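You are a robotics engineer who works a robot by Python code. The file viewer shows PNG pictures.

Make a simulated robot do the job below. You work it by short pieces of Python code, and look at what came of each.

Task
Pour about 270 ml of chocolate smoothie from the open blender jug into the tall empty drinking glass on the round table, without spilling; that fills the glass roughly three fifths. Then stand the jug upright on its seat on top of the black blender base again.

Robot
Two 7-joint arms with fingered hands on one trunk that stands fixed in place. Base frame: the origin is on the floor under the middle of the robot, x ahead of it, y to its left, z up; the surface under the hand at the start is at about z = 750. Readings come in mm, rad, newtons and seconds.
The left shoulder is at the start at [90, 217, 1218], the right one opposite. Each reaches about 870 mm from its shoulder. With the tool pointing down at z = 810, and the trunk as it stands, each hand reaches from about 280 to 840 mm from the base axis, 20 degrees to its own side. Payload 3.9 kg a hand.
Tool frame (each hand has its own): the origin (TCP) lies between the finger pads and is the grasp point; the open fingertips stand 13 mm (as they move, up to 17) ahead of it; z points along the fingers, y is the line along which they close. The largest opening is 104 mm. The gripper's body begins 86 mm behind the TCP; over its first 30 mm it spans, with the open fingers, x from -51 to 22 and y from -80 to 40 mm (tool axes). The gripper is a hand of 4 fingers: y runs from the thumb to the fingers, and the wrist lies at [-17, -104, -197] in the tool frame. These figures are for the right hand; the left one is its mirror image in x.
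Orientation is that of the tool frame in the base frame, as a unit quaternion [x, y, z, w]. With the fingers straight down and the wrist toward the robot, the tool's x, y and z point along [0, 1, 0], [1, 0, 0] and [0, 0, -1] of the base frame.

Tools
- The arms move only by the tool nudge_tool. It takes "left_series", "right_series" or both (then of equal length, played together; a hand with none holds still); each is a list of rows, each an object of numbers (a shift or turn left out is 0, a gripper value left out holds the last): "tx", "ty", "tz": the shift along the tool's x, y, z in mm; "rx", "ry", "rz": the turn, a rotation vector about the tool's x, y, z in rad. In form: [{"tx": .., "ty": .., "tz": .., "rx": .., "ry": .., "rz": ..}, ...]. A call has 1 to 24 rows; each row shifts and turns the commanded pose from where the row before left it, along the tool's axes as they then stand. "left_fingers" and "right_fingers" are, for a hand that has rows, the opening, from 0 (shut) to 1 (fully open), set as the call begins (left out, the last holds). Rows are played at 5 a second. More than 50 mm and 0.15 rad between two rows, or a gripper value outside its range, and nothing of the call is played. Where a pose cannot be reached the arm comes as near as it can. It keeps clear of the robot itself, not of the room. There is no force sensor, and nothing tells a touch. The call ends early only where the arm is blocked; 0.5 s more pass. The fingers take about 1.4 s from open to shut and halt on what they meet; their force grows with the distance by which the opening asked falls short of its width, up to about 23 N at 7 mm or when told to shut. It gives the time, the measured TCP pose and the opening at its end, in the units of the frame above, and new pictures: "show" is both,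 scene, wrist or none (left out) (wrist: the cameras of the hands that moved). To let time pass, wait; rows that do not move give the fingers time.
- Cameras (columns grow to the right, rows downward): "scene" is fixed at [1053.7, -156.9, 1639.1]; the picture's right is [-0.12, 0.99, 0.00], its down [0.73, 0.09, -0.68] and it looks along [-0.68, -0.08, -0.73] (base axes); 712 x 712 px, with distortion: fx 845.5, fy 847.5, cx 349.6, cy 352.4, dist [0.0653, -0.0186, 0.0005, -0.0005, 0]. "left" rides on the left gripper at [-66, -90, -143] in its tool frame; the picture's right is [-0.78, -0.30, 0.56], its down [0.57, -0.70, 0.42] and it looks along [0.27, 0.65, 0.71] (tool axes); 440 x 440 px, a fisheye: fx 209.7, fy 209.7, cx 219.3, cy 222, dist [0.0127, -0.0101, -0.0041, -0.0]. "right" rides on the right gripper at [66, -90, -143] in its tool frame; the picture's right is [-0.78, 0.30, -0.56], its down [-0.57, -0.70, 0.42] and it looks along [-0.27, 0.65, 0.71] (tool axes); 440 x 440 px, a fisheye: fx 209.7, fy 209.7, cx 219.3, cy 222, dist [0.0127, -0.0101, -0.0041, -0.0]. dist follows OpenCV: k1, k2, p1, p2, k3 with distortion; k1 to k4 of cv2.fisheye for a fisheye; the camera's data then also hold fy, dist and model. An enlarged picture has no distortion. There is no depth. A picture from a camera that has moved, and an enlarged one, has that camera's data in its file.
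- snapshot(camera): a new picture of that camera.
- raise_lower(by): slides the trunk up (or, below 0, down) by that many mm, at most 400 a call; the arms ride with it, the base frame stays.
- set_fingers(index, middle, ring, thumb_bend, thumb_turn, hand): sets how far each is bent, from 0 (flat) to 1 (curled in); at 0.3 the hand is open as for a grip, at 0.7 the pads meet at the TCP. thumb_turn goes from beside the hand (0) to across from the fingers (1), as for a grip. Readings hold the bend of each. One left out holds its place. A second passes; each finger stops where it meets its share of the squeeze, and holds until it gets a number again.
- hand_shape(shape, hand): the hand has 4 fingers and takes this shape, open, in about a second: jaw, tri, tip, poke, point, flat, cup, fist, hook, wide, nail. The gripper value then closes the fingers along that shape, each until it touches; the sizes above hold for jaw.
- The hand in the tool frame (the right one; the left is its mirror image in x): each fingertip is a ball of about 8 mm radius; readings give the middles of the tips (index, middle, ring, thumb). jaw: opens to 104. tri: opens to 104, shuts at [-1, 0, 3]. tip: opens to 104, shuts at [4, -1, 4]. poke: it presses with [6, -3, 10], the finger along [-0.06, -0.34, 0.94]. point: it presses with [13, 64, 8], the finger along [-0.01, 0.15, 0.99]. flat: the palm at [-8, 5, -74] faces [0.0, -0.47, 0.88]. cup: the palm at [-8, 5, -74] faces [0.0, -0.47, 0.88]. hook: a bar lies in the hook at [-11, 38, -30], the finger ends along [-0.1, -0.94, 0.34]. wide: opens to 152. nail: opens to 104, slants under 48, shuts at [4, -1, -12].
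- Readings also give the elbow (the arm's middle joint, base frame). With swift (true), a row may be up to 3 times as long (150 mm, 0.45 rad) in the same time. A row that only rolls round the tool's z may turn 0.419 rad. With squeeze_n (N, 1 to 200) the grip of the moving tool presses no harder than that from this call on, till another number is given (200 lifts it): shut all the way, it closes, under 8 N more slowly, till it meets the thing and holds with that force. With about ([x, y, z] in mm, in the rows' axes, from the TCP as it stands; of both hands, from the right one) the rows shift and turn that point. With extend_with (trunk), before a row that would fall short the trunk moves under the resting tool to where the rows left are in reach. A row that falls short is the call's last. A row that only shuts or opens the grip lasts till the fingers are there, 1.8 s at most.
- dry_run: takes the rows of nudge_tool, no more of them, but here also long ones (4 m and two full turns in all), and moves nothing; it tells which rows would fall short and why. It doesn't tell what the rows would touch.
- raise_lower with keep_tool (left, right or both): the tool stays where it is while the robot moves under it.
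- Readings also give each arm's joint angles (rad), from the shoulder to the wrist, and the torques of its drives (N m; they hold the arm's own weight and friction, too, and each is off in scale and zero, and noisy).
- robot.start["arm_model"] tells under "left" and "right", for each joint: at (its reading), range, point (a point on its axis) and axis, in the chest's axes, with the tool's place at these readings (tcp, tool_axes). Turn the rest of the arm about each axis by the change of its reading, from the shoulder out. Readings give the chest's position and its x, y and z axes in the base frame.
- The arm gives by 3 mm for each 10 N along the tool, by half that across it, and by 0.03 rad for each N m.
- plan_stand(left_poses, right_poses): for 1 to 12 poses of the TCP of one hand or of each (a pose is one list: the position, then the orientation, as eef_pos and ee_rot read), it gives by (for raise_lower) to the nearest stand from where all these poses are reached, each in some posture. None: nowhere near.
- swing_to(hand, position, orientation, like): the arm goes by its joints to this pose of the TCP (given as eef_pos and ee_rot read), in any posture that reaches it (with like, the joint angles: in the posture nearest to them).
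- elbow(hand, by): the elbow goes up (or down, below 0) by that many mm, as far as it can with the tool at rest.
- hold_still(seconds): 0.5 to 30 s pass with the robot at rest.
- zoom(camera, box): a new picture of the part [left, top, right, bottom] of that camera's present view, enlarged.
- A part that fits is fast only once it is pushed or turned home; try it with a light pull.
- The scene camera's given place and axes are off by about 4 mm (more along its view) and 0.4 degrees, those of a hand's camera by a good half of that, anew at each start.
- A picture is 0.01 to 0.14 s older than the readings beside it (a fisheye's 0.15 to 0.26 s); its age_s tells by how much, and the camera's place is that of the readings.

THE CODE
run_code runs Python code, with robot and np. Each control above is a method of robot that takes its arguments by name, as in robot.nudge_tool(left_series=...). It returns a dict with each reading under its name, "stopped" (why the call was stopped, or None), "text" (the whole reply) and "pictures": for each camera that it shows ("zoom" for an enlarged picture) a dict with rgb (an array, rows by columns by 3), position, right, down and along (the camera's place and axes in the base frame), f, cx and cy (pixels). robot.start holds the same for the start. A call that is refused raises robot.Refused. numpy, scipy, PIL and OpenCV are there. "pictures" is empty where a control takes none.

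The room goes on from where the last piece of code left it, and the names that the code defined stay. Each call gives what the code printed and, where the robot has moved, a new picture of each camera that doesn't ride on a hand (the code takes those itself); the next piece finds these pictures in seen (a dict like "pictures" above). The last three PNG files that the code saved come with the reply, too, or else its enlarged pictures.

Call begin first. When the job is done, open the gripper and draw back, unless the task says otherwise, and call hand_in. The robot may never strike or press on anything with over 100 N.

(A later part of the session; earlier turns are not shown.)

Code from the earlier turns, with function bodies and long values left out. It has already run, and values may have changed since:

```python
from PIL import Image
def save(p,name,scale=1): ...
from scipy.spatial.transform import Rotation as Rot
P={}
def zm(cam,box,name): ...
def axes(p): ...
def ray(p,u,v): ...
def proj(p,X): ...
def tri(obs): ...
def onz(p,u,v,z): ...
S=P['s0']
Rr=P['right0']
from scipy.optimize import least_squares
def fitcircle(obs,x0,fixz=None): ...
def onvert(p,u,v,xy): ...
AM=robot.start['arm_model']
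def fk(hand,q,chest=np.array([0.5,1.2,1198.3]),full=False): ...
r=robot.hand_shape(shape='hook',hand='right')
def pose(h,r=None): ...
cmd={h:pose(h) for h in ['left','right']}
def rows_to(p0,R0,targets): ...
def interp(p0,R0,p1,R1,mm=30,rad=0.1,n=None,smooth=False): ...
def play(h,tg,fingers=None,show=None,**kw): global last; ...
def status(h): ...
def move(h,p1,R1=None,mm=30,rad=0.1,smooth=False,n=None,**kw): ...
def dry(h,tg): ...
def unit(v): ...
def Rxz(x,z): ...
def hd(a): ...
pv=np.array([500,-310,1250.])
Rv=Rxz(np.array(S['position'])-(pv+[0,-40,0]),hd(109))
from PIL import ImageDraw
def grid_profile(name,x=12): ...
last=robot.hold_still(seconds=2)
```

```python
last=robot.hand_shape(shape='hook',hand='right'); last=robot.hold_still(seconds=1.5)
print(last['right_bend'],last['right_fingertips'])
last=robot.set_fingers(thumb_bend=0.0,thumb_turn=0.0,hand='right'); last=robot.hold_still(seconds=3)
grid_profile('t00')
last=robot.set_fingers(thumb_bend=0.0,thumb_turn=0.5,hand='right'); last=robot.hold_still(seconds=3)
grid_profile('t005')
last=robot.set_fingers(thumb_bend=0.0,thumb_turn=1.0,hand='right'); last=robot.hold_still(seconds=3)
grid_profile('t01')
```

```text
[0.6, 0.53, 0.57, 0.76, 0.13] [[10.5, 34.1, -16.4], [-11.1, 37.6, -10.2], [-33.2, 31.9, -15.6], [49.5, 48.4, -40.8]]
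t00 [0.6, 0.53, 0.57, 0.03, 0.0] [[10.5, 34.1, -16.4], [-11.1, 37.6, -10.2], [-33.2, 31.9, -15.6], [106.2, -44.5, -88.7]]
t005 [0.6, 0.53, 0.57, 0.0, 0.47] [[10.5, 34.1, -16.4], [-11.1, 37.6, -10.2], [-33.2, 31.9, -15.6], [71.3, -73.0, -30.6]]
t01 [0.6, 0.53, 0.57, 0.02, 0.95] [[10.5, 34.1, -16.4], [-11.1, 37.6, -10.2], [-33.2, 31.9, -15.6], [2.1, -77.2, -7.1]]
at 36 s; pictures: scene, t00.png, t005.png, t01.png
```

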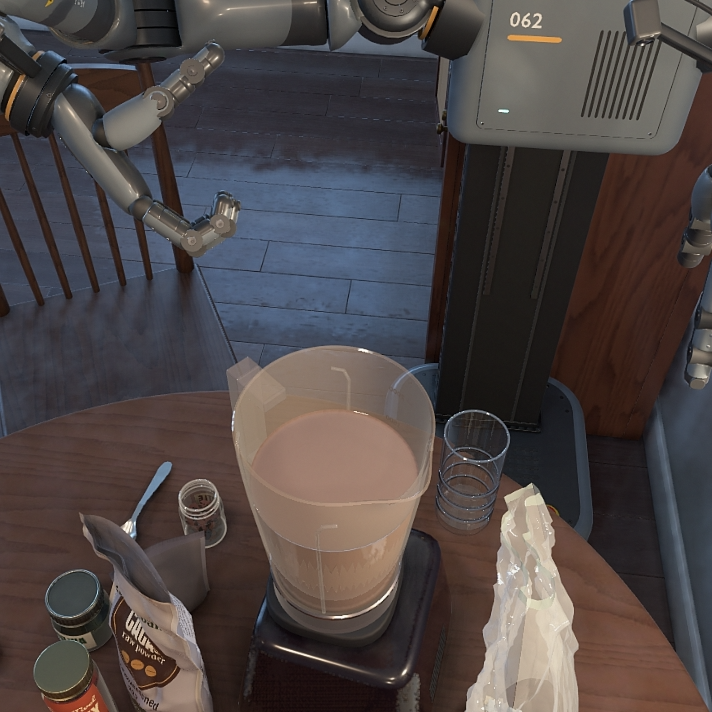

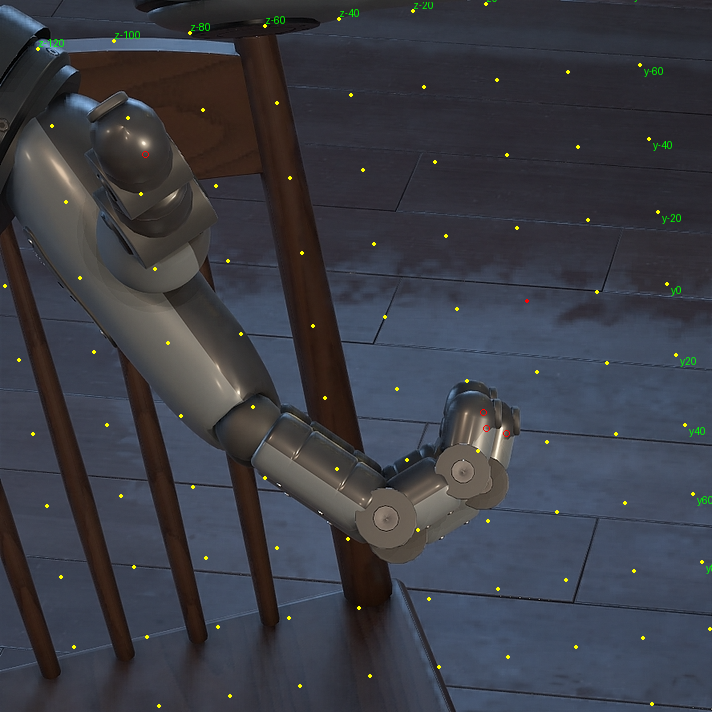

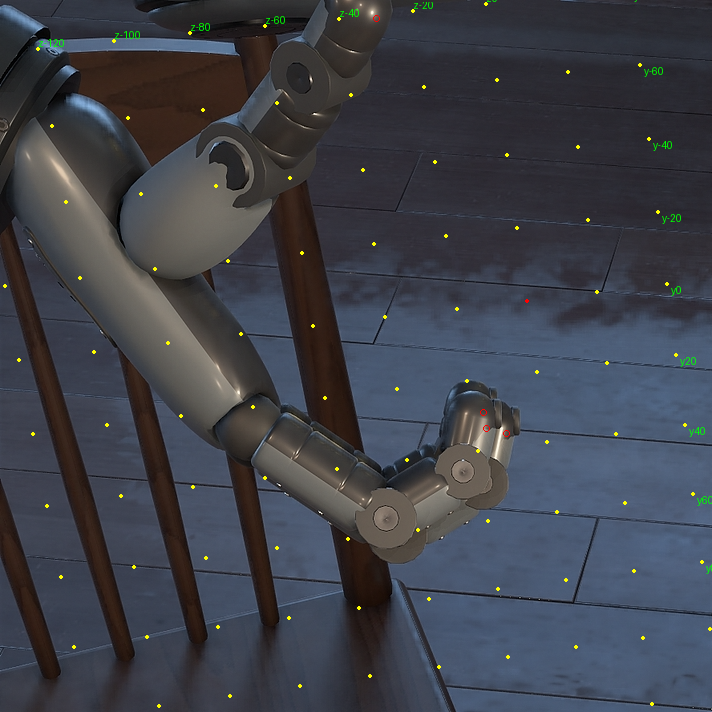

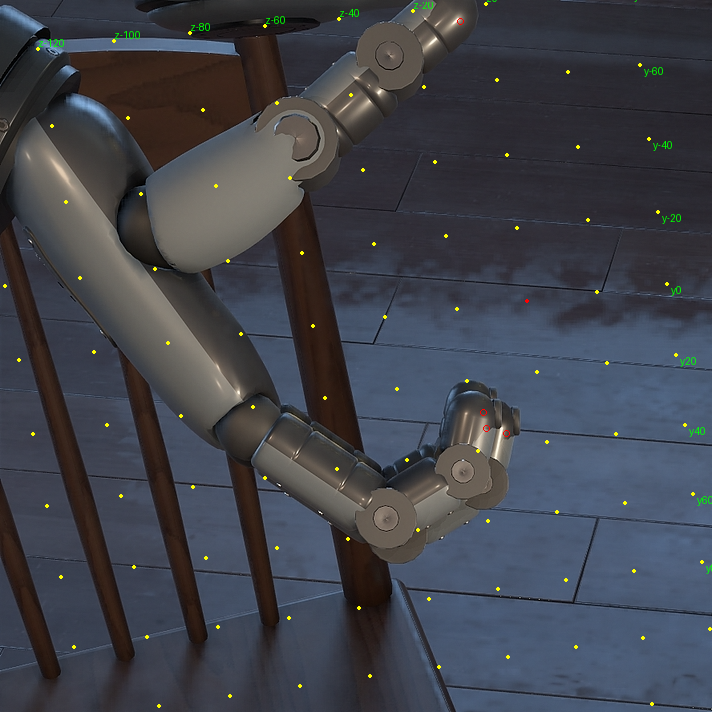

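```python
nrm=unit([0,-0.47,0.88]); lat=np.array([0,nrm[2],-nrm[1]]); palm=np.array([-8,5,-74.])
def tipsLN(h='right'):
    return [np.round([t[0],(np.array(t)-palm)@lat,(np.array(t)-palm)@nrm],1).tolist() for t in last[h+'_fingertips']]
last=robot.set_fingers(thumb_bend=0.0,thumb_turn=0.0,hand='right'); last=robot.hold_still(seconds=3)
print(last['right_bend'],tipsLN())
last=robot.set_fingers(index=1,middle=1,ring=1,hand='right'); print(last['t'],last['right_bend'],tipsLN())
for i in range(5):
    last=robot.hold_still(seconds=0.5); print(last['t'],last['right_bend'],tipsLN())
grid_profile('f1')
```

```text
[0.6, 0.53, 0.57, 0.0, 0.0] [[10.5, 52.8, 37.1], [-11.1, 58.8, 40.9], [-33.2, 51.2, 38.8], [106.7, -53.0, 11.8]]
41.4 [0.79, 0.75, 0.77, 0.0, 0.0] [[7.6, 28.2, 41.6], [-10.8, 32.8, 45.9], [-31.2, 24.5, 41.9], [106.7, -53.0, 11.8]]
41.9 [0.85, 0.83, 0.84, 0.0, 0.0] [[7.8, 15.6, 37.1], [-11.8, 18.8, 42.4], [-29.6, 13.0, 37.9], [106.7, -53.0, 11.8]]
42.4 [0.92, 0.89, 0.9, 0.0, 0.0] [[7.7, 6.4, 30.2], [-11.7, 8.6, 35.4], [-30.4, 2.3, 30.5], [106.7, -53.0, 11.8]]
42.9 [0.98, 0.96, 0.97, 0.0, 0.0] [[7.7, -0.3, 22.2], [-11.7, 0.1, 26.1], [-30.5, -4.0, 21.5], [106.7, -53.0, 11.8]]
43.4 [1.0, 1.0, 1.0, 0.0, 0.0] [[8.5, -0.0, 19.7], [-11.3, -2.8, 21.3], [-29.5, -5.8, 18.5], [106.7, -53.0, 11.8]]
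43.9 [1.0, 1.0, 1.0, 0.0, 0.0] [[8.5, -0.0, 19.7], [-11.3, -2.8, 21.3], [-29.5, -5.8, 18.5], [106.7, -53.0, 11.8]]
f1 [1.0, 1.0, 1.0, 0.0, 0.0] [[8.5, -4.3, -56.6], [-11.3, -7.5, -56.5], [-29.5, -8.8, -60.4], [106.7, -47.3, -88.6]]
at 44 s; pictures: scene, f1.png
```

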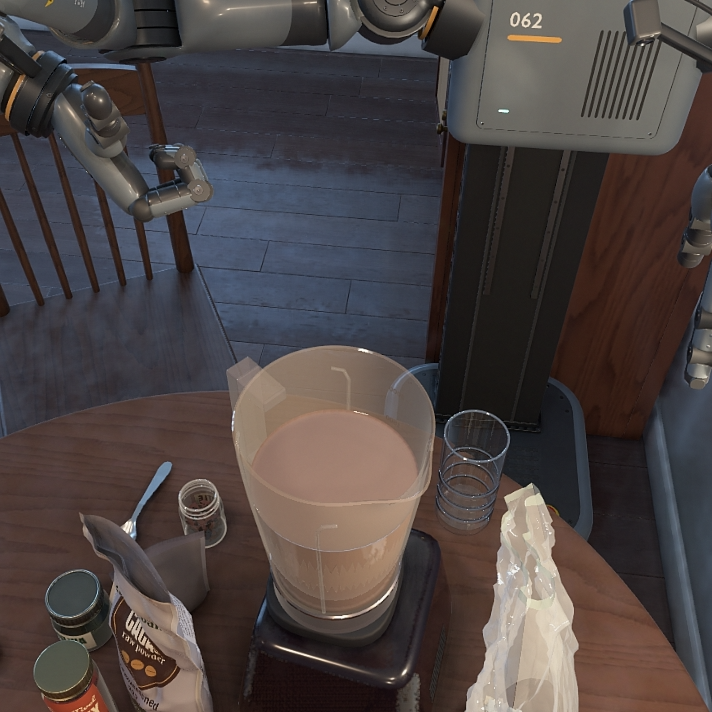

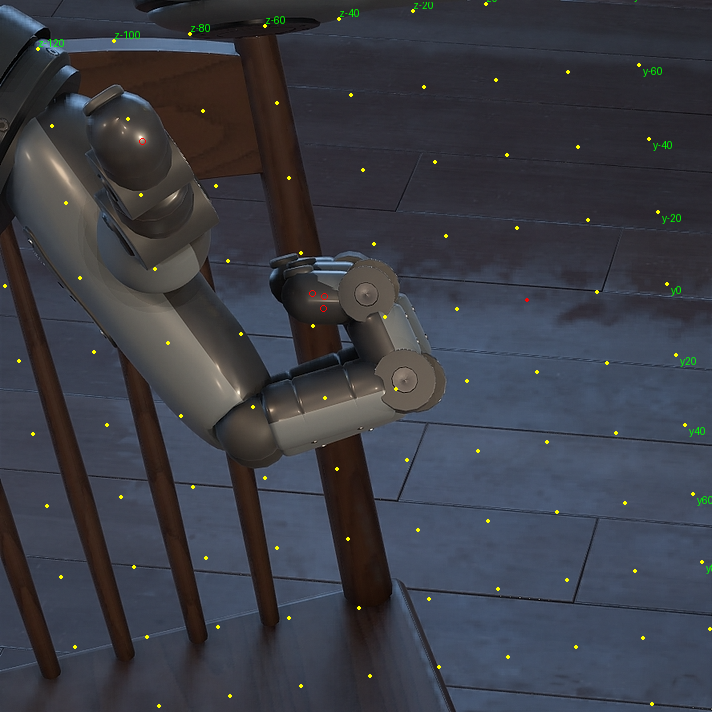

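```python
print(last['right_shape'])
try:
    play('right',[cmd['right'],(cmd['right'][0]+[0,0,1.0],cmd['right'][1])],fingers=0)
except Exception as e: print(e)
print(last['t'],last['right_shape'],last['right_bend'],last['right_fingertips'])
for i in range(3):
    last=robot.hold_still(seconds=0.5); print(last['t'],last['right_shape'],last['right_bend'],last['right_fingertips'])
grid_profile('back')
last=robot.set_fingers(thumb_bend=0.4,hand='right'); print(last['t'],last['right_bend'],last['right_fingertips'])
last=robot.hold_still(seconds=2); print(last['t'],last['right_bend'],last['right_fingertips'])
grid_profile('back2')
```

```text
fingers
44.8 hook [1.0, 1.0, 0.99, 0.75, 0.13] [[7.5, -3.5, -56.6], [-10.8, -5.6, -55.8], [-30.2, -8.6, -60.1], [49.7, 48.2, -40.7]]
45.3 hook [1.0, 1.0, 1.0, 0.8, 0.13] [[8.1, -3.2, -60.8], [-11.3, -5.1, -59.4], [-30.4, -7.1, -64.5], [42.2, 51.1, -42.2]]
45.8 hook [1.0, 1.0, 1.0, 0.82, 0.13] [[8.5, -1.1, -64.1], [-11.0, -3.2, -64.0], [-29.6, -5.3, -67.0], [40.0, 52.4, -43.7]]
46.3 hook [1.0, 1.0, 1.0, 0.82, 0.13] [[9.0, -1.6, -64.2], [-10.8, -3.1, -65.9], [-29.5, -4.5, -69.3], [40.0, 52.4, -43.7]]
back [1.0, 1.0, 1.0, 0.82, 0.13] [[9.0, -1.6, -64.2], [-10.8, -3.1, -65.9], [-29.5, -4.5, -69.3], [40.0, 52.4, -43.7]]
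47.6 [1.0, 1.0, 1.0, 0.77, 0.13] [[8.2, -2.1, -64.6], [-10.6, -4.0, -68.6], [-30.5, -5.5, -70.2], [87.3, 7.7, -45.2]]
49.6 [1.0, 1.0, 1.0, 0.41, 0.13] [[8.2, -2.1, -64.6], [-10.6, -4.0, -68.6], [-30.5, -5.5, -70.2], [100.0, -26.6, -57.1]]
back2 [1.0, 1.0, 1.0, 0.41, 0.13] [[8.2, -2.1, -64.6], [-10.6, -4.0, -68.6], [-30.5, -5.5, -70.2], [100.0, -26.6, -57.1]]
at 50 s; pictures: scene, back.png, back2.png
```

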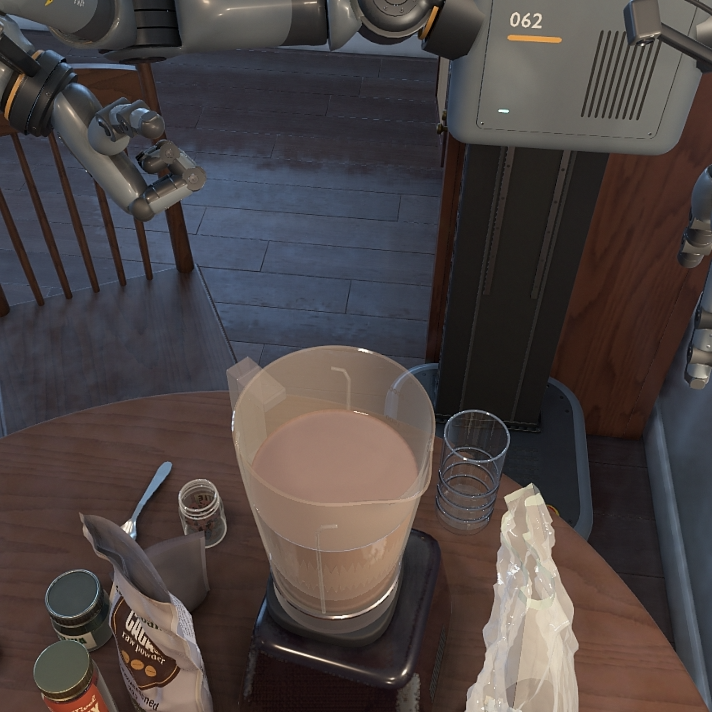

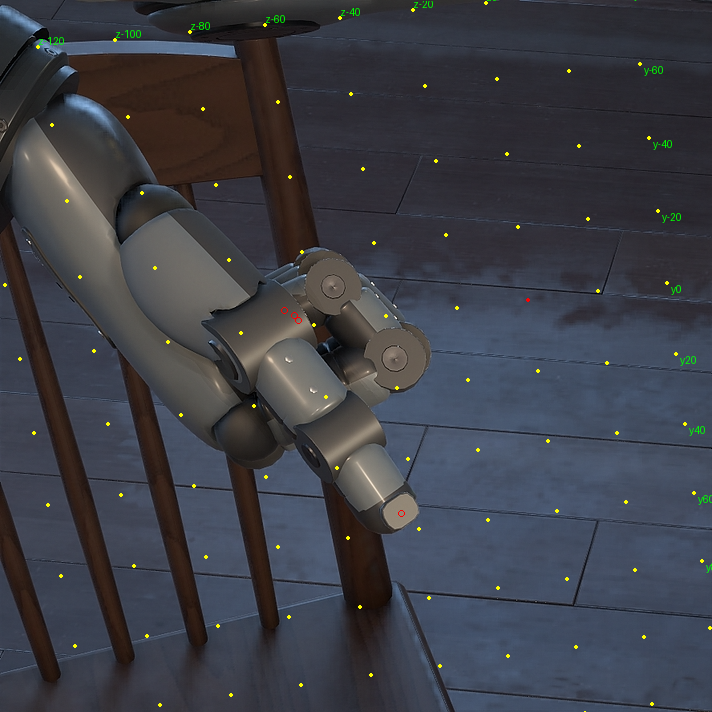

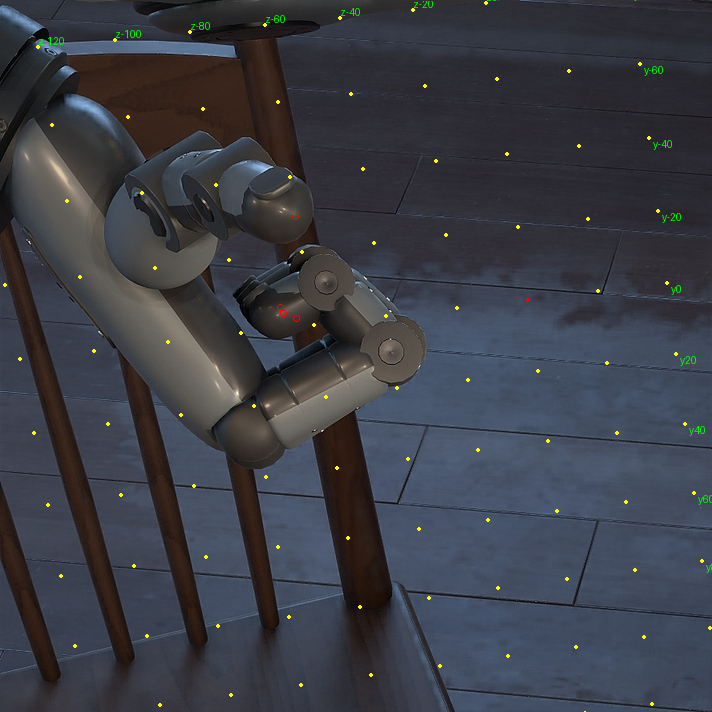

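```python
last=robot.hand_shape(shape='hook',hand='right'); last=robot.hold_still(seconds=1)
pn=unit([0,-0.6,0.8]); pl=np.array([0,0.8,0.6]); p0=np.array([-8,0.6,-82.9])
Rw=cmd['right'][1]@Rot.from_rotvec(pl*(np.pi/2)).as_matrix()
print('normal',Rw@pn, 'to cam',unit(np.array(S['position'])-pv))
c=cmd['right'][0]+cmd['right'][1]@p0
pw=c+np.array([0,40,0])-Rw@p0
print(pw, pw+Rw@np.array([66,-90,-143]))
print(dry('right',interp(*cmd['right'],pw,Rw)))
```

```text
normal [0.8 0.3 0.6] to cam [0.8 0.2 0.6]
[ 589.2 -302.3 1246.2] [ 544.8 -473.8 1285.3]
every row is in reach
right fingertips at the last pose, as now bent (base frame): [[573.0, -305.0, 1210.0], [565.0, -287.0, 1218.0], [550.0, -278.0, 1233.0], [573.0, -342.0, 1178.0]]
at 52 s; pictures: scene
```

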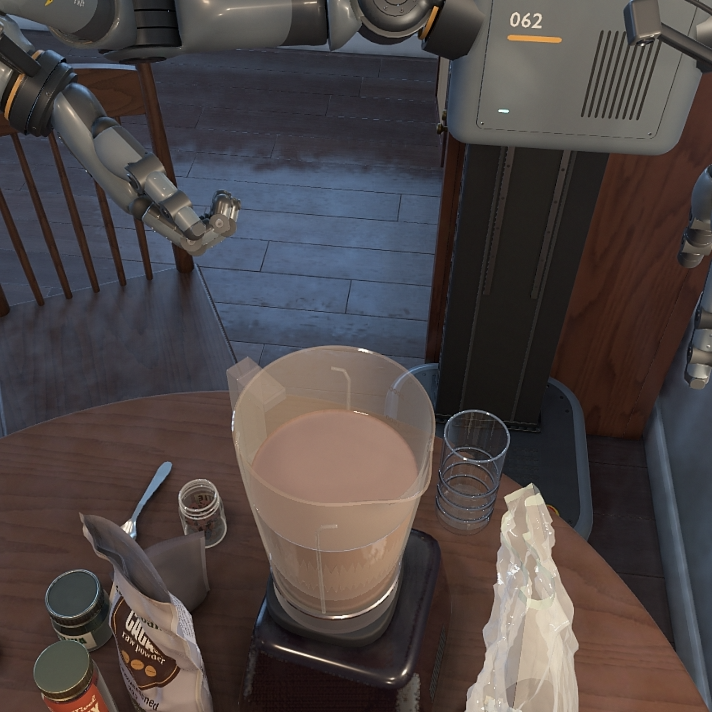

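```python
move('right',pw+[-20,0,20],Rw)
def grid_palm(name,n=7):
    pp,R=pose('right')
    c=proj(S,pp+R@np.array([0,10,-70]))[0]
    box=[int(max(0,c[0]-110)),int(max(0,c[1]-110))]; box+= [box[0]+220,box[1]+220]
    p=robot.zoom(camera='scene',box=box)['pictures']['zoom']; P[name]=p
    im=Image.fromarray(p['rgb']); d=ImageDraw.Draw(im)
    for x in range(-60,61,10):
        for l in range(-60,81,10):
            X=np.array([x,p0[1],p0[2]])+pl*l+pn*n
            u,v=proj(p,pp+R@X)[0]; d.ellipse([u-1.5,v-1.5,u+1.5,v+1.5],fill=(255,255,0) if (x and l) else (255,0,0))
            if l==80 : d.text((u,v+5),f'x{x}',fill=(0,255,0))
            if x==-60: d.text((u+4,v),f'l{l}',fill=(0,255,0))
    for t in last['right_fingertips']:
        u,v=proj(p,pp+R@np.array(t))[0]; d.ellipse([u-3,v-3,u+3,v+3],outline=(0,255,255))
    im.save(name+'.png'); print(name,last['right_bend'],last['right_fingertips'])
grid_palm('palm_open')
play('right',[cmd['right']]*2,fingers=0); last=robot.hold_still(seconds=1)
grid_palm('palm_shut')
```

```text
right t 55.2 pos [ 569.4 -301.2 1265. ] err [ 0.2  1.1 -1.2] roterr deg [-0.   0.1 -0.2] 
  q [0.155, 1.768, 0.286, 1.81, 2.562, -1.1, 3.018] elbow [105.3, -503.4, 1260.3] 
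  tau [10.13, 8.21, 6.94, -3.77, -0.09, 0.74, -0.1] 
  bend [0.59, 0.53, 0.58, 0.76, 0.14] w 39.9 chest [-1.6, 0.4, 1191.2]
palm_open [0.59, 0.53, 0.58, 0.76, 0.14] [[10.2, 34.1, -16.2], [-10.5, 37.9, -9.7], [-33.6, 32.0, -14.6], [50.6, 47.1, -40.6]]
palm_shut [1.0, 1.0, 0.99, 0.81, 0.14] [[9.3, 2.3, -59.0], [-11.1, 0.5, -59.0], [-31.3, -0.1, -60.2], [40.1, 51.9, -42.5]]
at 59 s; pictures: scene, palm_open.png, palm_shut.png
```

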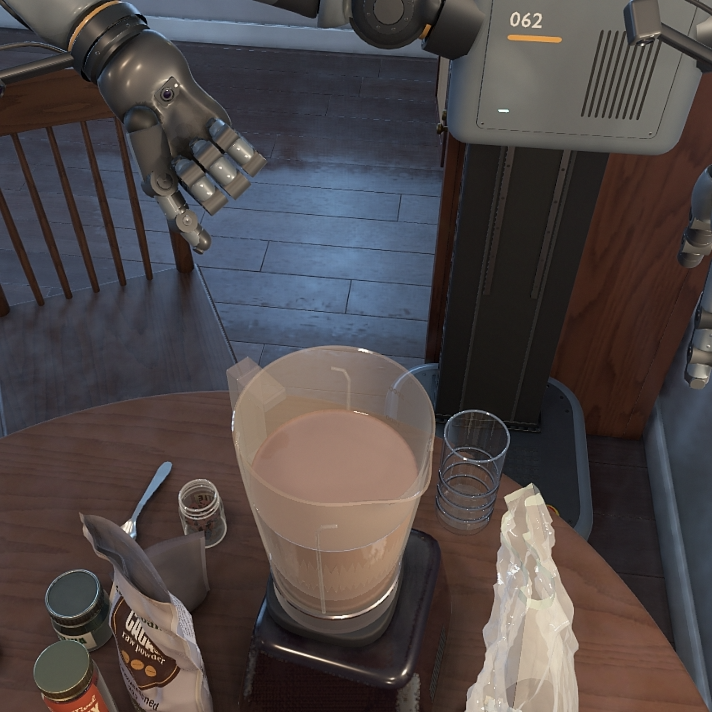

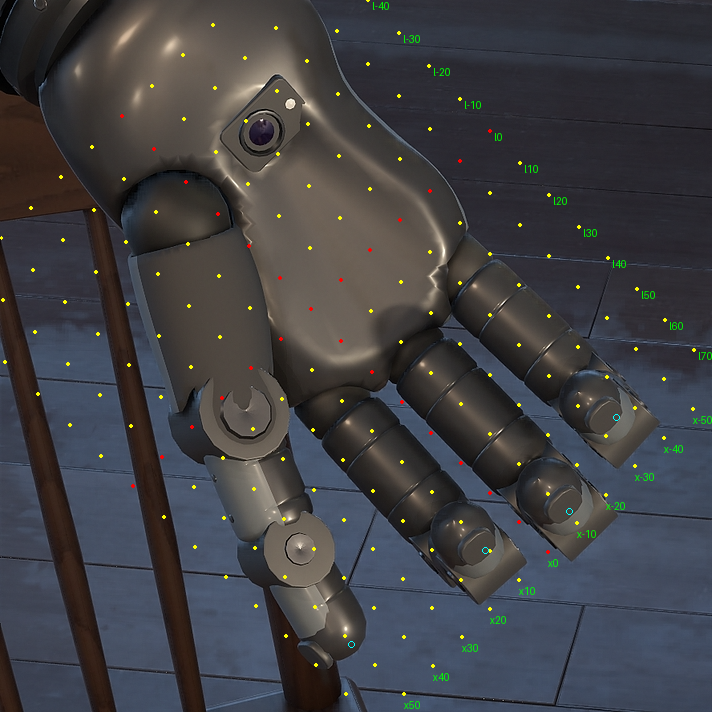

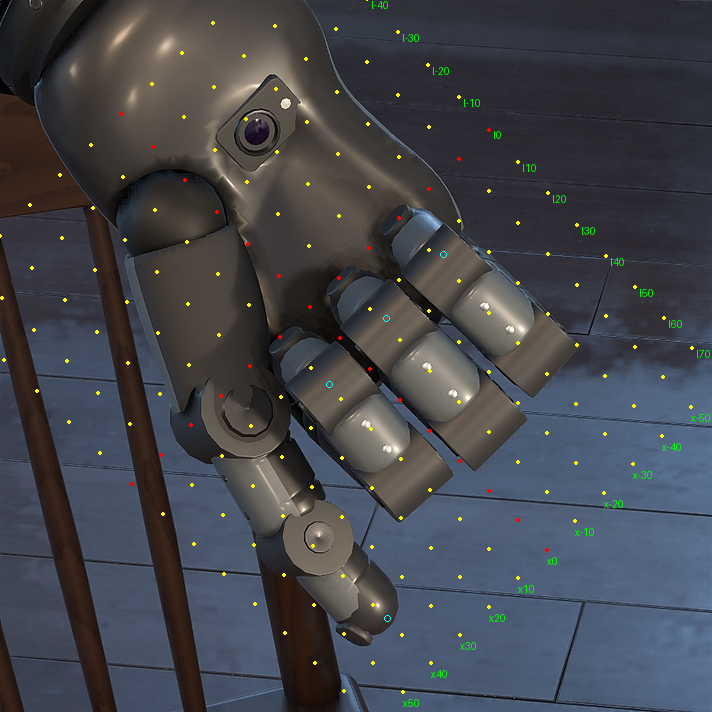

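```python
last=robot.hand_shape(shape='hook',hand='right'); last=robot.hold_still(seconds=1)
last=robot.set_fingers(thumb_bend=0.0,thumb_turn=0.0,hand='right'); last=robot.hold_still(seconds=3)
print(last['right_shape'],last['right_bend'])
def grasp_pose(outer_xy,head,ztcp,back=0,l=10,psi=36):
    R=Rxz([0,0,1],hd(head-psi))
    q=np.array([0,p0[1],p0[2]])+pl*l
    X=np.array([outer_xy[0],outer_xy[1],ztcp])-hd(head)*back
    return X-R@q,R
pg,Rg=grasp_pose((597.2,-303.9),50,1084,back=80)
print(pg,pg+Rg@np.array([-17,-104,-197]),pg+Rg@np.array([66,-90,-143]))
tg=interp(*cmd['right'],pg+[0,0,170],Rg)
tg2=interp(*tg[-1],pg,Rg)
print(len(tg),len(tg2))
print(dry('right',(tg[1::2]+[tg[-1]]+tg2)))
```

```text
fingers [0.6, 0.53, 0.58, 0.0, 0.0]
[ 618.3 -338.2 1084. ] [ 402. -285. 1067.] [ 457.8 -285.5 1150. ]
22 6
right hand would fall short: row 4, 5, 6, 7, 8, 9, 10, 11, 12, 13, 14, 15, 16, 17, 18 (row 4: joint 1, 7 at its end (1 is at the shoulder); short by 6.0 mm and 0.244 rad; another posture of the arm reaches the last pose; with extend_with the robot looks for a place from which the rows are in reach)
right fingertips at the last pose, as now bent (base frame): [[611.0, -376.0, 1093.0], [617.0, -377.0, 1072.0], [611.0, -374.0, 1050.0], [521.0, -315.0, 1190.0]]
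at 65 s; pictures: scene
```

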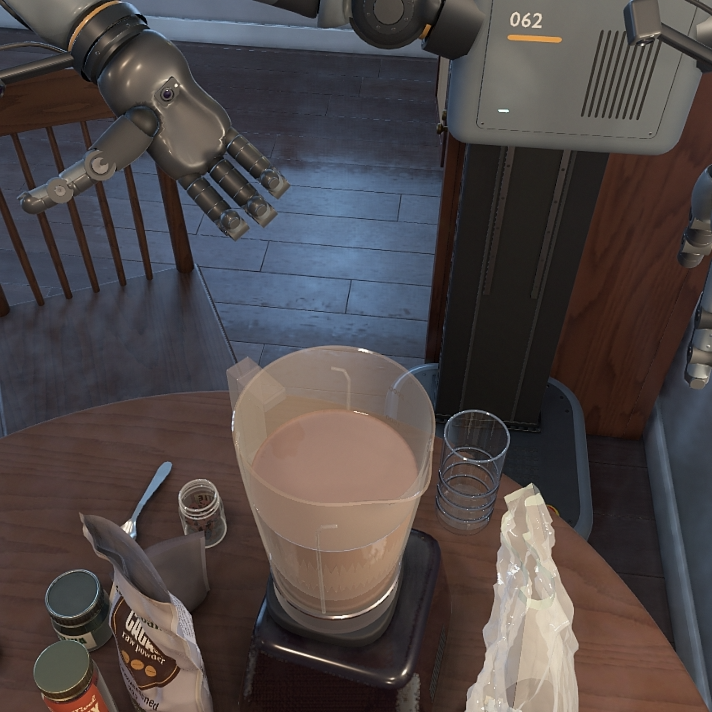

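```python
def ik(h,pos,R,q0,chest=None,wq=0.02,margin=0.05):
    chest=np.array(last['chest position']) if chest is None else chest
    rg=np.array(AM[h]['range']); lo,hi=rg[:,0]+margin,rg[:,1]-margin
    q0=np.clip(q0,lo+1e-3,hi-1e-3)
    def res(q):
        p,Rq=fk(h,q,chest)
        return np.r_[(p-pos)/100,Rot.from_matrix(Rq@R.T).as_rotvec()*2,wq*(q-q0)]
    s=least_squares(res,q0,bounds=(lo,hi),max_nfev=60)
    return s.x,np.linalg.norm(s.fun[:6])
# jug frame: origin on axis at z=0 (seated heights kept), x toward spout
JC=np.array([672,-214.5,0]); 
def Rz(a): return Rot.from_euler('z',a,degrees=True).as_matrix()
def Ry(a): return Rot.from_euler('y',a,degrees=True).as_matrix()
pg0,Rg=grasp_pose((597.2,-303.9),50,1084,back=0)
RJ0=Rz(50); lipJ=np.array([89,0,1156.])
tcpJ=RJ0.T@(pg0-JC); RtJ=RJ0.T@Rg
def tool_for(lip,head,tilt):
    RJ=Rz(head)@Ry(tilt); return np.array(lip)+RJ@(tcpJ-lipJ),RJ@RtJ
np.set_printoptions(precision=2,suppress=True,linewidth=150)
rng=np.random.default_rng(0)
rg=np.array(AM['right']['range'])
sols=[]
for i in range(25):
    q,e=ik('right',pg0,Rg,rng.uniform(rg[:,0],rg[:,1]),wq=0.003)
    if e<0.01:
        print(q,fk('right',q,np.array(last['chest position']),True)[2][3])
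for head in [65,80,95]:
    pp,Rp=tool_for([477,-97,925],head,50)
    print('head',head,pp,'wrist',pp+Rp@np.array([-17,-104,-197]),'cam',pp+Rp@np.array([66,-90,-143]))
    for i in range(8):
        q,e=ik('right',pp,Rp,rng.uniform(rg[:,0],rg[:,1]),wq=0.003)
        if e<0.01: print('  ',q,fk('right',q,np.array(last['chest position']),True)[2][3])
```

```text
[ 0.41  1.02 -0.43  2.06  2.81  1.2  -0.25] [ 191.62 -453.99 1060.17]
[ 0.17  0.22 -0.17  1.83 -0.89 -0.77  2.59] [ 149.73 -278.15  917.1 ]
[ 1.28  1.33 -1.81  1.97 -0.3  -1.38 -2.5 ] [ 251.77 -458.27 1221.17]
[ 0.88  1.29 -1.33  1.95 -0.4  -1.32 -2.7 ] [ 229.33 -469.46 1158.84]
[ 0.16 -0.16  0.29  2.05  2.81  0.57 -1.49] [ 143.09 -183.12  912.66]
[ 0.25  0.68 -0.45  1.86 -0.74 -1.02  2.95] [ 167.79 -390.15  973.84]
[ 0.17  0.09 -0.1   1.83 -0.92 -0.69  2.48] [ 148.13 -242.36  911.83]
[ 0.64  1.2  -1.04  1.92 -0.48 -1.27 -2.85] [ 213.37 -466.75 1112.47]
[ 0.25  0.68 -0.45  1.86 -0.74 -1.02  2.95] [ 167.79 -390.14  973.84]
[ 0.21  0.61 -0.11  2.07  2.7   0.99 -0.64] [ 159.26 -381.53  964.19]
[ 0.15  0.23  0.09  2.07  2.69  0.79 -1.01] [ 144.13 -288.73  917.95]
[ 0.25  0.68 -0.45  1.86 -0.74 -1.02  2.95] [ 167.79 -390.14  973.84]
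head 65 [ 450.93 -243.79  984.66] wrist [ 237.54 -228.33 1048.99] cam [ 313.07 -168.25 1075.18]
head 80 [ 489.81 -245.53  984.66] wrist [ 279.69 -285.83 1048.99] cam [ 337.1  -208.25 1075.18]
head 95 [ 527.82 -237.15  984.66] wrist [ 335.29 -330.46 1048.99] cam [ 370.66 -240.67 1075.18]
   [ 1.75  1.74 -2.52  2.12 -1.18 -0.68 -2.78] [ 147.27 -491.5  1285.35]
   [ 1.35  1.83 -1.82  2.43  2.59  0.63 -0.24] [ 127.84 -497.76 1275.82]
   [-0.33  1.09 -0.21  2.21 -0.34 -0.29  1.99] [  21.56 -475.56 1054.96]
   [-0.33  0.72 -0.1   2.33  0.28 -0.47  1.1 ] [   2.76 -408.63  976.99]
   [-0.32  0.86  0.14  2.11 -2.11  0.38 -2.57] [  13.76 -443.01 1009.03]
   [-0.24  1.47 -0.33  2.12 -0.97 -0.33  2.95] [  61.4  -510.39 1150.04]
   [-0.3   1.34  0.07  2.22 -2.81  0.29 -1.45] [  47.25 -505.27 1125.97]
at 65 s; pictures: none, as the robot has not moved
```

```python
def lip_of(head,tilt,axis_xy,dz): return np.r_[axis_xy,dz]+Rz(head)@Ry(tilt)@lipJ
def path_for(head):
    lip0=lip_of(50,0,JC[:2],0)
    keys=[(lip0,50,0),(lip0+[0,0,40],50,0),(np.array([520,-130,1190.]),head,0),(np.array([485,-110,1100.]),head,15),(np.array([477,-100,980.]),head,30),(np.array([477,-97,925.]),head,42),(np.array([477,-97,922.]),head,56)]
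    out=[]
    for a,b in zip(keys[:-1],keys[1:]):
        for s in [0,0.5]:
            out.append(tool_for(a[0]*(1-s)+b[0]*s,a[1]*(1-s)+b[1]*s,a[2]*(1-s)+b[2]*s))
    out.append(tool_for(*keys[-1])); return out
def ikm(h,pos,R,q0,chest):
    rg=np.array(AM[h]['range']); lo,hi=rg[:,0],rg[:,1]
    def res(q):
        p,Rq=fk(h,q,chest)
        m=np.minimum(q-lo,hi-q)
        return np.r_[(p-pos)/100,Rot.from_matrix(Rq@R.T).as_rotvec()*2,0.02*(q-q0),0.08*np.maximum(0,0.5-m)]
    s=least_squares(res,np.clip(q0,lo+.01,hi-.01),bounds=(lo,hi),max_nfev=25)
    return s.x,np.linalg.norm(s.fun[:6]),np.minimum(s.x-lo,hi-s.x)
import time
t0=time.time()
for cz in [1280,1380]:
  for head in [75,90]:
    for q0 in [[0.4,0.7,-0.2,1.6,2.7,1.0,-0.6],[1.2,1.2,-1.8,1.8,-0.3,-1.3,-2.5],[0.2,0.3,-0.2,1.6,-0.9,-0.8,2.6]]:
        q=np.array(q0);ch=np.array([0,0,cz]);E=[];M=[];Q=[]
        for pp,Rp in path_for(head):
            q,e,m=ikm('right',pp,Rp,q,ch);E.append(e);M.append(m);Q.append(q)
        print(cz,head,'err %.3f'%max(E),'margin',np.min(M,0),'\n    ',Q[0],Q[4],Q[-1],fk('right',Q[-1],ch,True)[2][3])
print(time.time()-t0)
```

```text
1280 75 err 0.003 margin [0.62 0.85 2.24 0.04 0.14 1.06 2.03] 
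     [ 0.12  0.54 -0.2   1.95  2.46  0.87 -0.44] [-0.42  1.33 -0.01  2.42  2.55  0.68  0.18] [-0.26  1.28 -0.33  2.47  2.72  0.95 -0.97] [  47.49 -497.56 1187.71]
1280 75 err 0.155 margin [1.52 0.82 0.   0.29 1.76 0.6  0.  ] 
     [ 1.13  1.18 -1.82  1.79 -0.41 -1.41 -2.38] [ 1.09  1.75 -1.97  2.19 -1.07 -1.09 -2.1 ] [ 1.45  1.38 -2.57  2.23 -0.76 -1.41 -3.  ] [ 235.85 -467.14 1329.04]
1280 75 err 0.005 margin [0.53 0.37 2.21 0.29 1.56 1.4  0.18] 
     [ 0.07 -0.02 -0.01  1.64 -1.3  -0.45  2.83] [-0.44  0.46 -0.09  2.21 -0.57 -0.22  2.53] [-0.5   0.7  -0.36  2.22 -0.89 -0.6   2.03] [ -45.18 -395.3  1074.05]
1280 90 err 0.003 margin [0.75 0.85 1.8  0.17 0.14 1.14 2.35] 
     [ 0.12  0.54 -0.2   1.95  2.46  0.87 -0.44] [-0.27  1.31 -0.05  2.22  2.42  0.28  0.35] [ 0.21  1.58 -0.76  2.35  2.65  0.72 -0.63] [ 116.51 -510.07 1267.69]
1280 90 err 0.008 margin [1.57 0.85 0.2  0.43 1.45 0.6  0.  ] 
     [ 1.13  1.18 -1.82  1.79 -0.41 -1.41 -2.38] [ 1.17  1.71 -1.92  1.95 -1.41 -0.82 -1.71] [ 1.4   1.53 -2.37  2.09 -1.01 -0.98 -3.  ] [ 200.9  -483.67 1335.94]
1280 90 err 0.005 margin [0.73 0.37 2.24 0.42 1.56 1.47 0.18] 
     [ 0.07 -0.02 -0.01  1.64 -1.3  -0.45  2.83] [-0.29  0.76 -0.11  2.05 -0.27 -0.02  2.52] [-0.36  0.92 -0.33  2.09 -0.77 -0.33  2.13] [   4.39 -444.94 1103.5 ]
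1380 75 err 0.001 margin [0.67 0.98 2.12 0.27 0.48 1.1  2.01] 
     [ 0.15  0.58 -0.42  1.73  2.2   0.88 -0.06] [-0.37  1.02 -0.25  2.23  2.13  0.55  0.26] [-0.34  0.94 -0.42  2.22  2.38  0.74 -0.99] [   8.18 -446.85 1204.64]
1380 75 err 0.003 margin [1.82 1.12 0.17 0.54 1.75 0.53 0.  ] 
     [ 1.    0.97 -1.88  1.5  -0.48 -1.41 -2.22] [ 1.    1.45 -2.07  1.92 -1.1  -1.28 -2.01] [ 1.15  1.16 -2.4   1.97 -0.72 -1.48 -3.  ] [ 265.59 -446.58 1352.91]
1380 75 err 0.244 margin [0.56 0.19 2.41 0.57 1.3  1.7  0.  ] 
     [ 0.04 -0.13  0.12  1.47 -1.56 -0.29  3.  ] [-0.44  0.11 -0.01  1.91 -0.84  0.15  2.53] [-0.59 -0.05 -0.16  1.94 -0.73 -0.08  1.27] [ -66.4  -192.8  1122.56]
1380 90 err 0.002 margin [0.78 0.98 1.99 0.42 0.48 1.1  2.24] 
     [ 0.15  0.58 -0.42  1.73  2.2   0.88 -0.06] [-0.28  0.83 -0.11  2.04  1.9   0.04  0.43] [-0.1   1.16 -0.58  2.09  2.38  0.53 -0.77] [  73.04 -481.79 1248.17]
1380 90 err 0.003 margin [1.86 1.14 0.39 0.71 1.47 0.59 0.07] 
     [ 1.    0.97 -1.88  1.5  -0.48 -1.41 -2.22] [ 1.1   1.43 -2.07  1.7  -1.38 -1.06 -1.69] [ 1.06  1.28 -2.18  1.8  -1.05 -1.08 -2.93] [ 236.85 -467.29 1358.37]
1380 90 err 0.244 margin [0.76 0.27 2.38 0.74 1.3  1.66 0.  ] 
     [ 0.04 -0.13  0.12  1.47 -1.56 -0.29  3.  ] [-0.28  0.47 -0.1   1.76 -0.55  0.25  2.54] [-0.4   0.39 -0.19  1.78 -1.    0.03  1.92] [ -22.56 -324.44 1122.9 ]
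11.36253547668457
at 65 s; pictures: none, as the robot has not moved
```

```python
last=robot.raise_lower(by=180); 
cmd={h:pose(h) for h in ['left','right']}; print(last['stopped'],cmd['right'][0],cmd['left'][0],last['chest position'])
pg,Rg=grasp_pose((597.2,-303.9),50,1084,back=80)
ph=pg+[30,0,290]
q,e,m=ikm('right',ph,Rg,np.array([0.3,1.0,-0.4,1.9,2.3,0.9,-0.1]),np.array(last['chest position'])); print(q,e,m)
q0=np.array(last['right_joint angles'])
for s in np.linspace(0,1,7):
    pp,RR=fk('right',q0+(q-q0)*s,np.array(last['chest position'])); print(pp)
```

```text
None [ 570.6 -303.6 1445.1] [ 606.1   40.2 1403.2] [0.6, 0.3, 1370.3]
[ 0.31  0.14  0.33  2.18  2.86  0.95 -1.36] 0.1900439959533044 [1.46 0.54 2.24 0.33 0.   1.06 1.64]
[ 569.09 -301.64 1444.69]
[ 585.5  -279.27 1504.25]
[ 583.37 -293.22 1545.33]
[ 586.39 -321.44 1552.86]
[ 605.62 -348.51 1526.6 ]
[ 634.06 -359.64 1464.18]
[ 650.29 -332.51 1372.62]
at 68 s; pictures: scene
```

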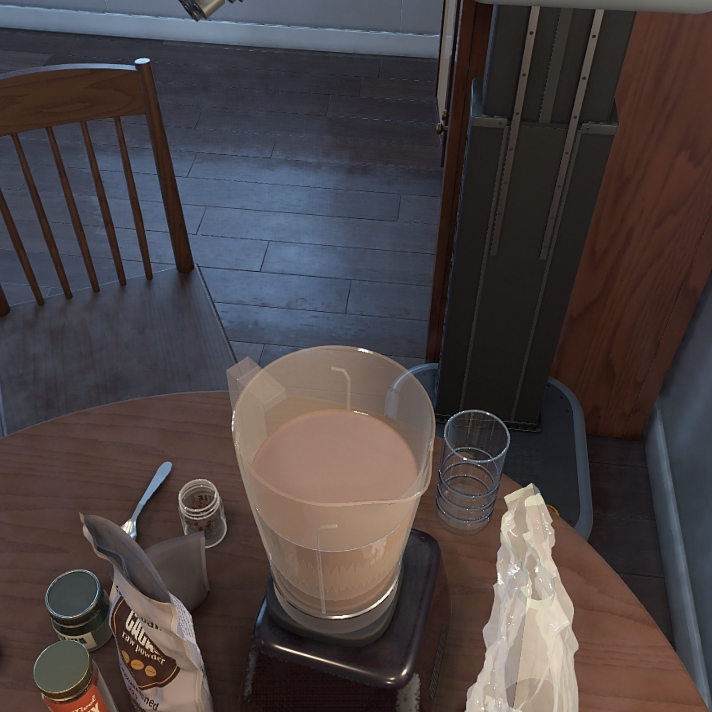

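```python
ch=np.array(last['chest position'])
for off in [[0,-20,170],[0,-40,190],[20,-20,200]]:
    ph=pg+off
    q,e,m=ikm('right',ph,Rg,np.array([0.1,1.0,-0.4,1.9,2.3,0.9,-0.1]),ch); print(ph,q,e,m)
ph=pg+[0,-40,190]
q,e,m=ikm('right',ph,Rg,np.array([0.1,1.0,-0.4,1.9,2.3,0.9,-0.1]),ch)
for s in np.linspace(0,1,7):
    pp,RR=fk('right',q0+(q-q0)*s,ch); print(pp,pp+RR@np.array([66,-90,-143]),pp+RR@np.array([-33,40,-15]))
```

```text
[ 618.31 -358.24 1254.  ] [-0.02  1.04 -0.03  2.18  2.85  0.97 -0.31] 0.0036762814848819787 [1.14 1.44 2.53 0.34 0.02 1.04 2.69]
[ 618.31 -378.24 1274.  ] [-0.04  1.06  0.03  2.17  2.86  0.93 -0.31] 0.07175030997817432 [1.11 1.46 2.54 0.35 0.   1.07 2.7 ]
[ 638.31 -358.24 1284.  ] [ 0.05  0.86  0.05  2.13  2.86  0.92 -0.53] 0.07025774420020023 [1.2  1.26 2.52 0.38 0.   1.08 2.47]
[ 569.09 -301.64 1444.69] [ 524.42 -472.97 1484.09] [ 526.9  -273.78 1425.76]
[ 597.65 -287.86 1459.  ] [ 546.93 -461.57 1471.64] [ 569.62 -261.52 1421.13]
[ 613.17 -294.5  1462.72] [ 535.7  -458.48 1458.99] [ 609.44 -269.5  1415.03]
[ 622.42 -312.43 1447.22] [ 502.73 -448.22 1435.45] [ 641.19 -298.01 1398.7 ]
[ 629.31 -334.76 1410.16] [ 468.41 -418.29 1404.05] [ 656.94 -341.13 1364.23]
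[ 631.24 -357.97 1351.19] [ 451.41 -371.7  1370.62] [ 649.08 -386.64 1309.08]
[ 618.38 -377.5  1271.76] [ 456.49 -322.42 1332.28] [ 614.06 -420.23 1239.07]
at 68 s; pictures: none, as the robot has not moved
```

```python
for roll in [0,20,35]:
    Rh=Rot.from_rotvec(hd(50)*np.radians(-roll)).as_matrix()@Rg
    for sg in [1,-1]:
        Rh=Rot.from_rotvec(hd(50)*np.radians(sg*roll)).as_matrix()@Rg
        ph=pg+[-20,-40,150]
        q,e,m=ikm('right',ph,Rh,np.array([0.1,1.0,-0.4,1.9,2.3,0.9,-0.1]),ch); print(sg*roll,ph,ph+Rh@np.array([-17,-104,-197]),q,round(e,3),m.min())
q,e,m=ikm('right',pg,Rg,np.array([0.1,1.0,-0.4,1.9,2.3,0.9,-0.1]),ch); print(q,e,m)
```

```text
0 [ 598.31 -378.24 1234.  ] [ 382.   -324.98 1217.  ] [-0.12  1.14 -0.03  2.2   2.8   0.95 -0.16] 0.003 0.06657086719425909
0 [ 598.31 -378.24 1234.  ] [ 382.   -324.98 1217.  ] [-0.12  1.14 -0.03  2.2   2.8   0.95 -0.16] 0.003 0.06657086719425909
20 [ 598.31 -378.24 1234.  ] [ 386.79 -329.   1286.41] [ 0.28 -0.4   0.62  2.26  2.86  1.02 -1.79] 0.379 3.774758283725532e-14
-20 [ 598.31 -378.24 1234.  ] [ 395.69 -336.47 1149.64] [-0.08  1.07 -0.24  2.1   2.14  0.98  0.13] 0.0 0.40875152155375716
35 [ 598.31 -378.24 1234.  ] [ 402.23 -341.96 1334.75] [ 0.61 -0.4   0.92  2.23  2.86  1.41 -1.98] 0.198 5.551115123125783e-17
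-35 [ 598.31 -378.24 1234.  ] [ 417.17 -354.49 1105.4 ] [ 0.03  1.07 -0.46  1.94  1.76  1.13  0.35] 0.0 0.5730472969532792
[ 0.02  0.86 -0.42  1.9   2.29  0.93  0.08] 7.700700042103628e-05 [1.17 1.26 2.14 0.61 0.57 1.07 2.92]
at 68 s; pictures: none, as the robot has not moved
```

```python
Rh=Rot.from_rotvec(hd(50)*np.radians(-12)).as_matrix()@Rg
ph=pg+[-20,-40,170]
q,e,m=ikm('right',ph,Rh,np.array([0.1,1.0,-0.4,1.9,2.3,0.9,-0.1]),ch); print(q,e,m)
last=robot.swing_to(hand='right',position=ph.tolist(),orientation=Rot.from_matrix(Rh).as_quat().tolist(),like=q.tolist())
print(last['stopped']); cmd['right']=(ph,Rh); status('right')
tg=interp(*cmd['right'],pg+[-10,-15,0],Rg)
print(dry('right',tg))
```

```text
[-0.13  1.06 -0.07  2.19  2.46  0.91 -0.08] 0.0011688050770847812 [1.02 1.46 2.5  0.33 0.4  1.1  2.93]
Traceback (most recent call last):
  File "code20", line 5, in <module>
    last=robot.swing_to(hand='right',position=ph.tolist(),orientation=Rot.from_matrix(Rh).as_quat().tolist(),like=q.tolist())
Refused: it found no way there; nothing moved
at 68 s; pictures: scene
```

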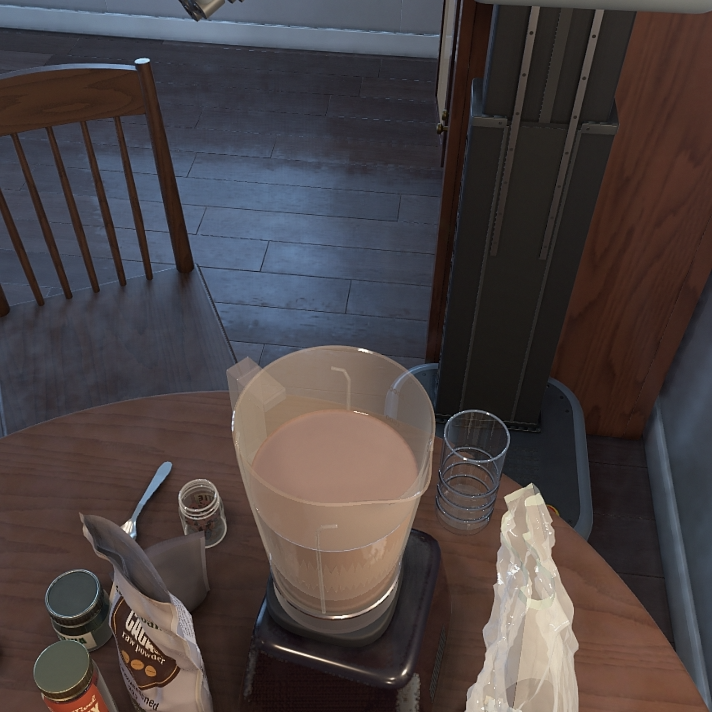

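```python
last=robot.hold_still(seconds=0.5); cmd['right']=pose('right')
q0=np.array(last['right_joint angles']); ch=np.array(last['chest position'])
def jpath(h,qa,qb,n):
    pa,Ra=fk(h,qa,ch); pc,Rc=cmd[h]
    return [(fk(h,qa+(qb-qa)*(i+1)/n,ch)[0]+pc-pa,fk(h,qa+(qb-qa)*(i+1)/n,ch)[1]@Ra.T@Rc) for i in range(n)]
q1=q0.copy(); q1[6]=1.2; q1[5]=-0.7; q1[1]=1.5
tg=jpath('right',q0,q1,18); print([t[0].round().tolist() for t in tg[::3]]); print(dry('right',tg))
play('right',tg); status('right')
try:
    last=robot.swing_to(hand='right',position=ph.tolist(),orientation=Rot.from_matrix(Rh).as_quat().tolist(),like=q.tolist())
    print(last['stopped']); cmd['right']=(ph,Rh); status('right')
except Exception as e: print(e)
```

```text
[[573.0, -302.0, 1450.0], [578.0, -298.0, 1464.0], [580.0, -297.0, 1476.0], [581.0, -296.0, 1485.0], [581.0, -297.0, 1491.0], [581.0, -299.0, 1492.0]]
every row is in reach
right fingertips at the last pose, as now bent (base frame): [[613.0, -319.0, 1483.0], [610.0, -307.0, 1465.0], [597.0, -305.0, 1446.0], [563.0, -415.0, 1580.0]]
right t 72.1 pos [ 580.1 -299.2 1490.7] err [-1.87  1.94 -1.09] roterr deg [-0.33 -0.22 -0.29] 
  q [0.264, 1.175, 0.367, 1.88, 2.1, -0.871, 1.478] elbow [148.1, -490.4, 1280.9] 
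  tau [12.6, 8.59, 6.27, 3.01, -0.09, 1.17, -0.27] 
  bend [0.6, 0.53, 0.58, 0.0, 0.0] w 130.1 chest [0.2, -0.4, 1372.7]
None
right t 74.9 pos [ 598.  -378.4 1252.9] err [-0.31 -0.16 -1.1 ] roterr deg [ 0.08  0.22 -0.2 ] 
  q [-0.066, 1.22, -0.183, 2.189, 2.491, 1.026, 0.047] elbow [86.4, -492.5, 1267.9] 
  tau [10.01, 6.93, 6.55, 4.32, -0.78, 0.06, -0.07] 
  bend [0.6, 0.53, 0.58, 0.0, 0.0] w 130.0 chest [0.3, -0.3, 1372.2]
at 75 s; pictures: scene
```

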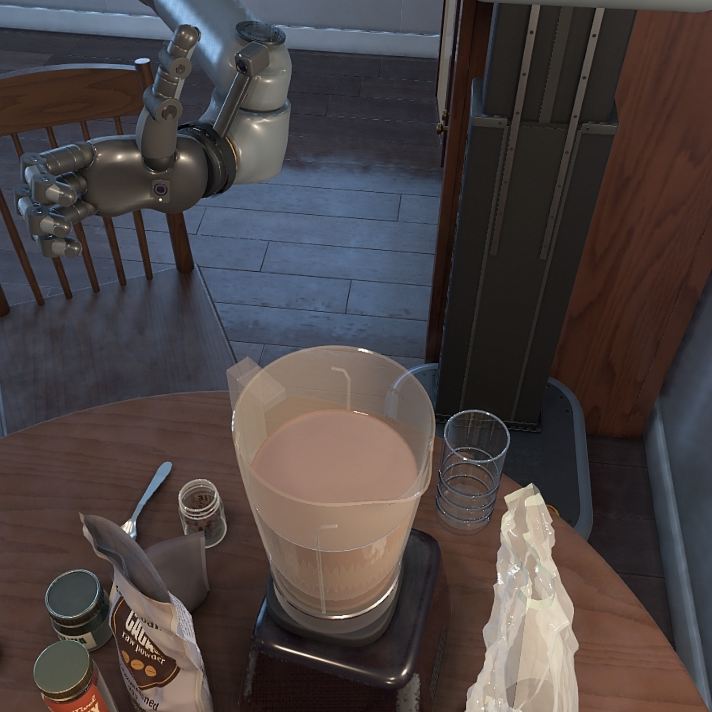

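```python
print('bag top corner',tri([(S,82,515),(Rr,437/2,468/2)]))
move('right',pg+[-10,-10,60],Rg,smooth=True)
P['ra']=robot.snapshot(camera='right')['pictures']['right']
move('right',pg,Rg,smooth=True)
P['rb']=robot.snapshot(camera='right')['pictures']['right']; save(P['rb'],'rb.png',2)
def zm_at(cam,X,half,name):
    p=robot.snapshot(camera=cam)['pictures'][cam]; c=proj(p,X)[0]; W=p['rgb'].shape[0]
    l=int(np.clip(c[0]-half,0,W-2*half)); t=int(np.clip(c[1]-half,0,W-2*half))
    z=robot.zoom(camera=cam,box=[l,t,l+2*half,t+2*half])['pictures']['zoom']; P[name]=z
    save(z,name+'.png',2 if W<500 else 1); return z
zm_at('right',[610,-290,1070],80,'rb_h')
```

```text
bag top corner (array([ 700.55, -417.63, 1027.65]), [6.6, 6.6])
right t 76.5 pos [ 610.5 -348.5 1143.3] err [ 2.19 -0.26 -0.7 ] roterr deg [-0.22 -0.19 -0.11] 
  q [0.014, 1.035, -0.37, 2.058, 2.485, 1.009, 0.031] elbow [101.5, -464.5, 1213.8] 
  tau [10.67, 6.37, 5.85, 6.3, -0.65, 0.1, -0.23] 
  bend [0.6, 0.53, 0.58, 0.0, 0.0] w 130.0 chest [1.3, 0.4, 1370.9]
right t 77.8 pos [ 619.4 -336.6 1083.9] err [ 1.09  1.64 -0.1 ] roterr deg [ 0.33 -0.04 -0.02] 
  q [0.047, 0.892, -0.468, 1.901, 2.307, 0.969, 0.113] elbow [110.4, -438.7, 1178.1] 
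  tau [9.9, 5.92, 5.31, 7.66, -0.82, 0.28, -0.14] 
  bend [0.6, 0.53, 0.58, 0.0, 0.0] w 130.1 chest [1.3, 0.5, 1370.9]
at 78 s; pictures: scene, rb.png, rb_h.png
```

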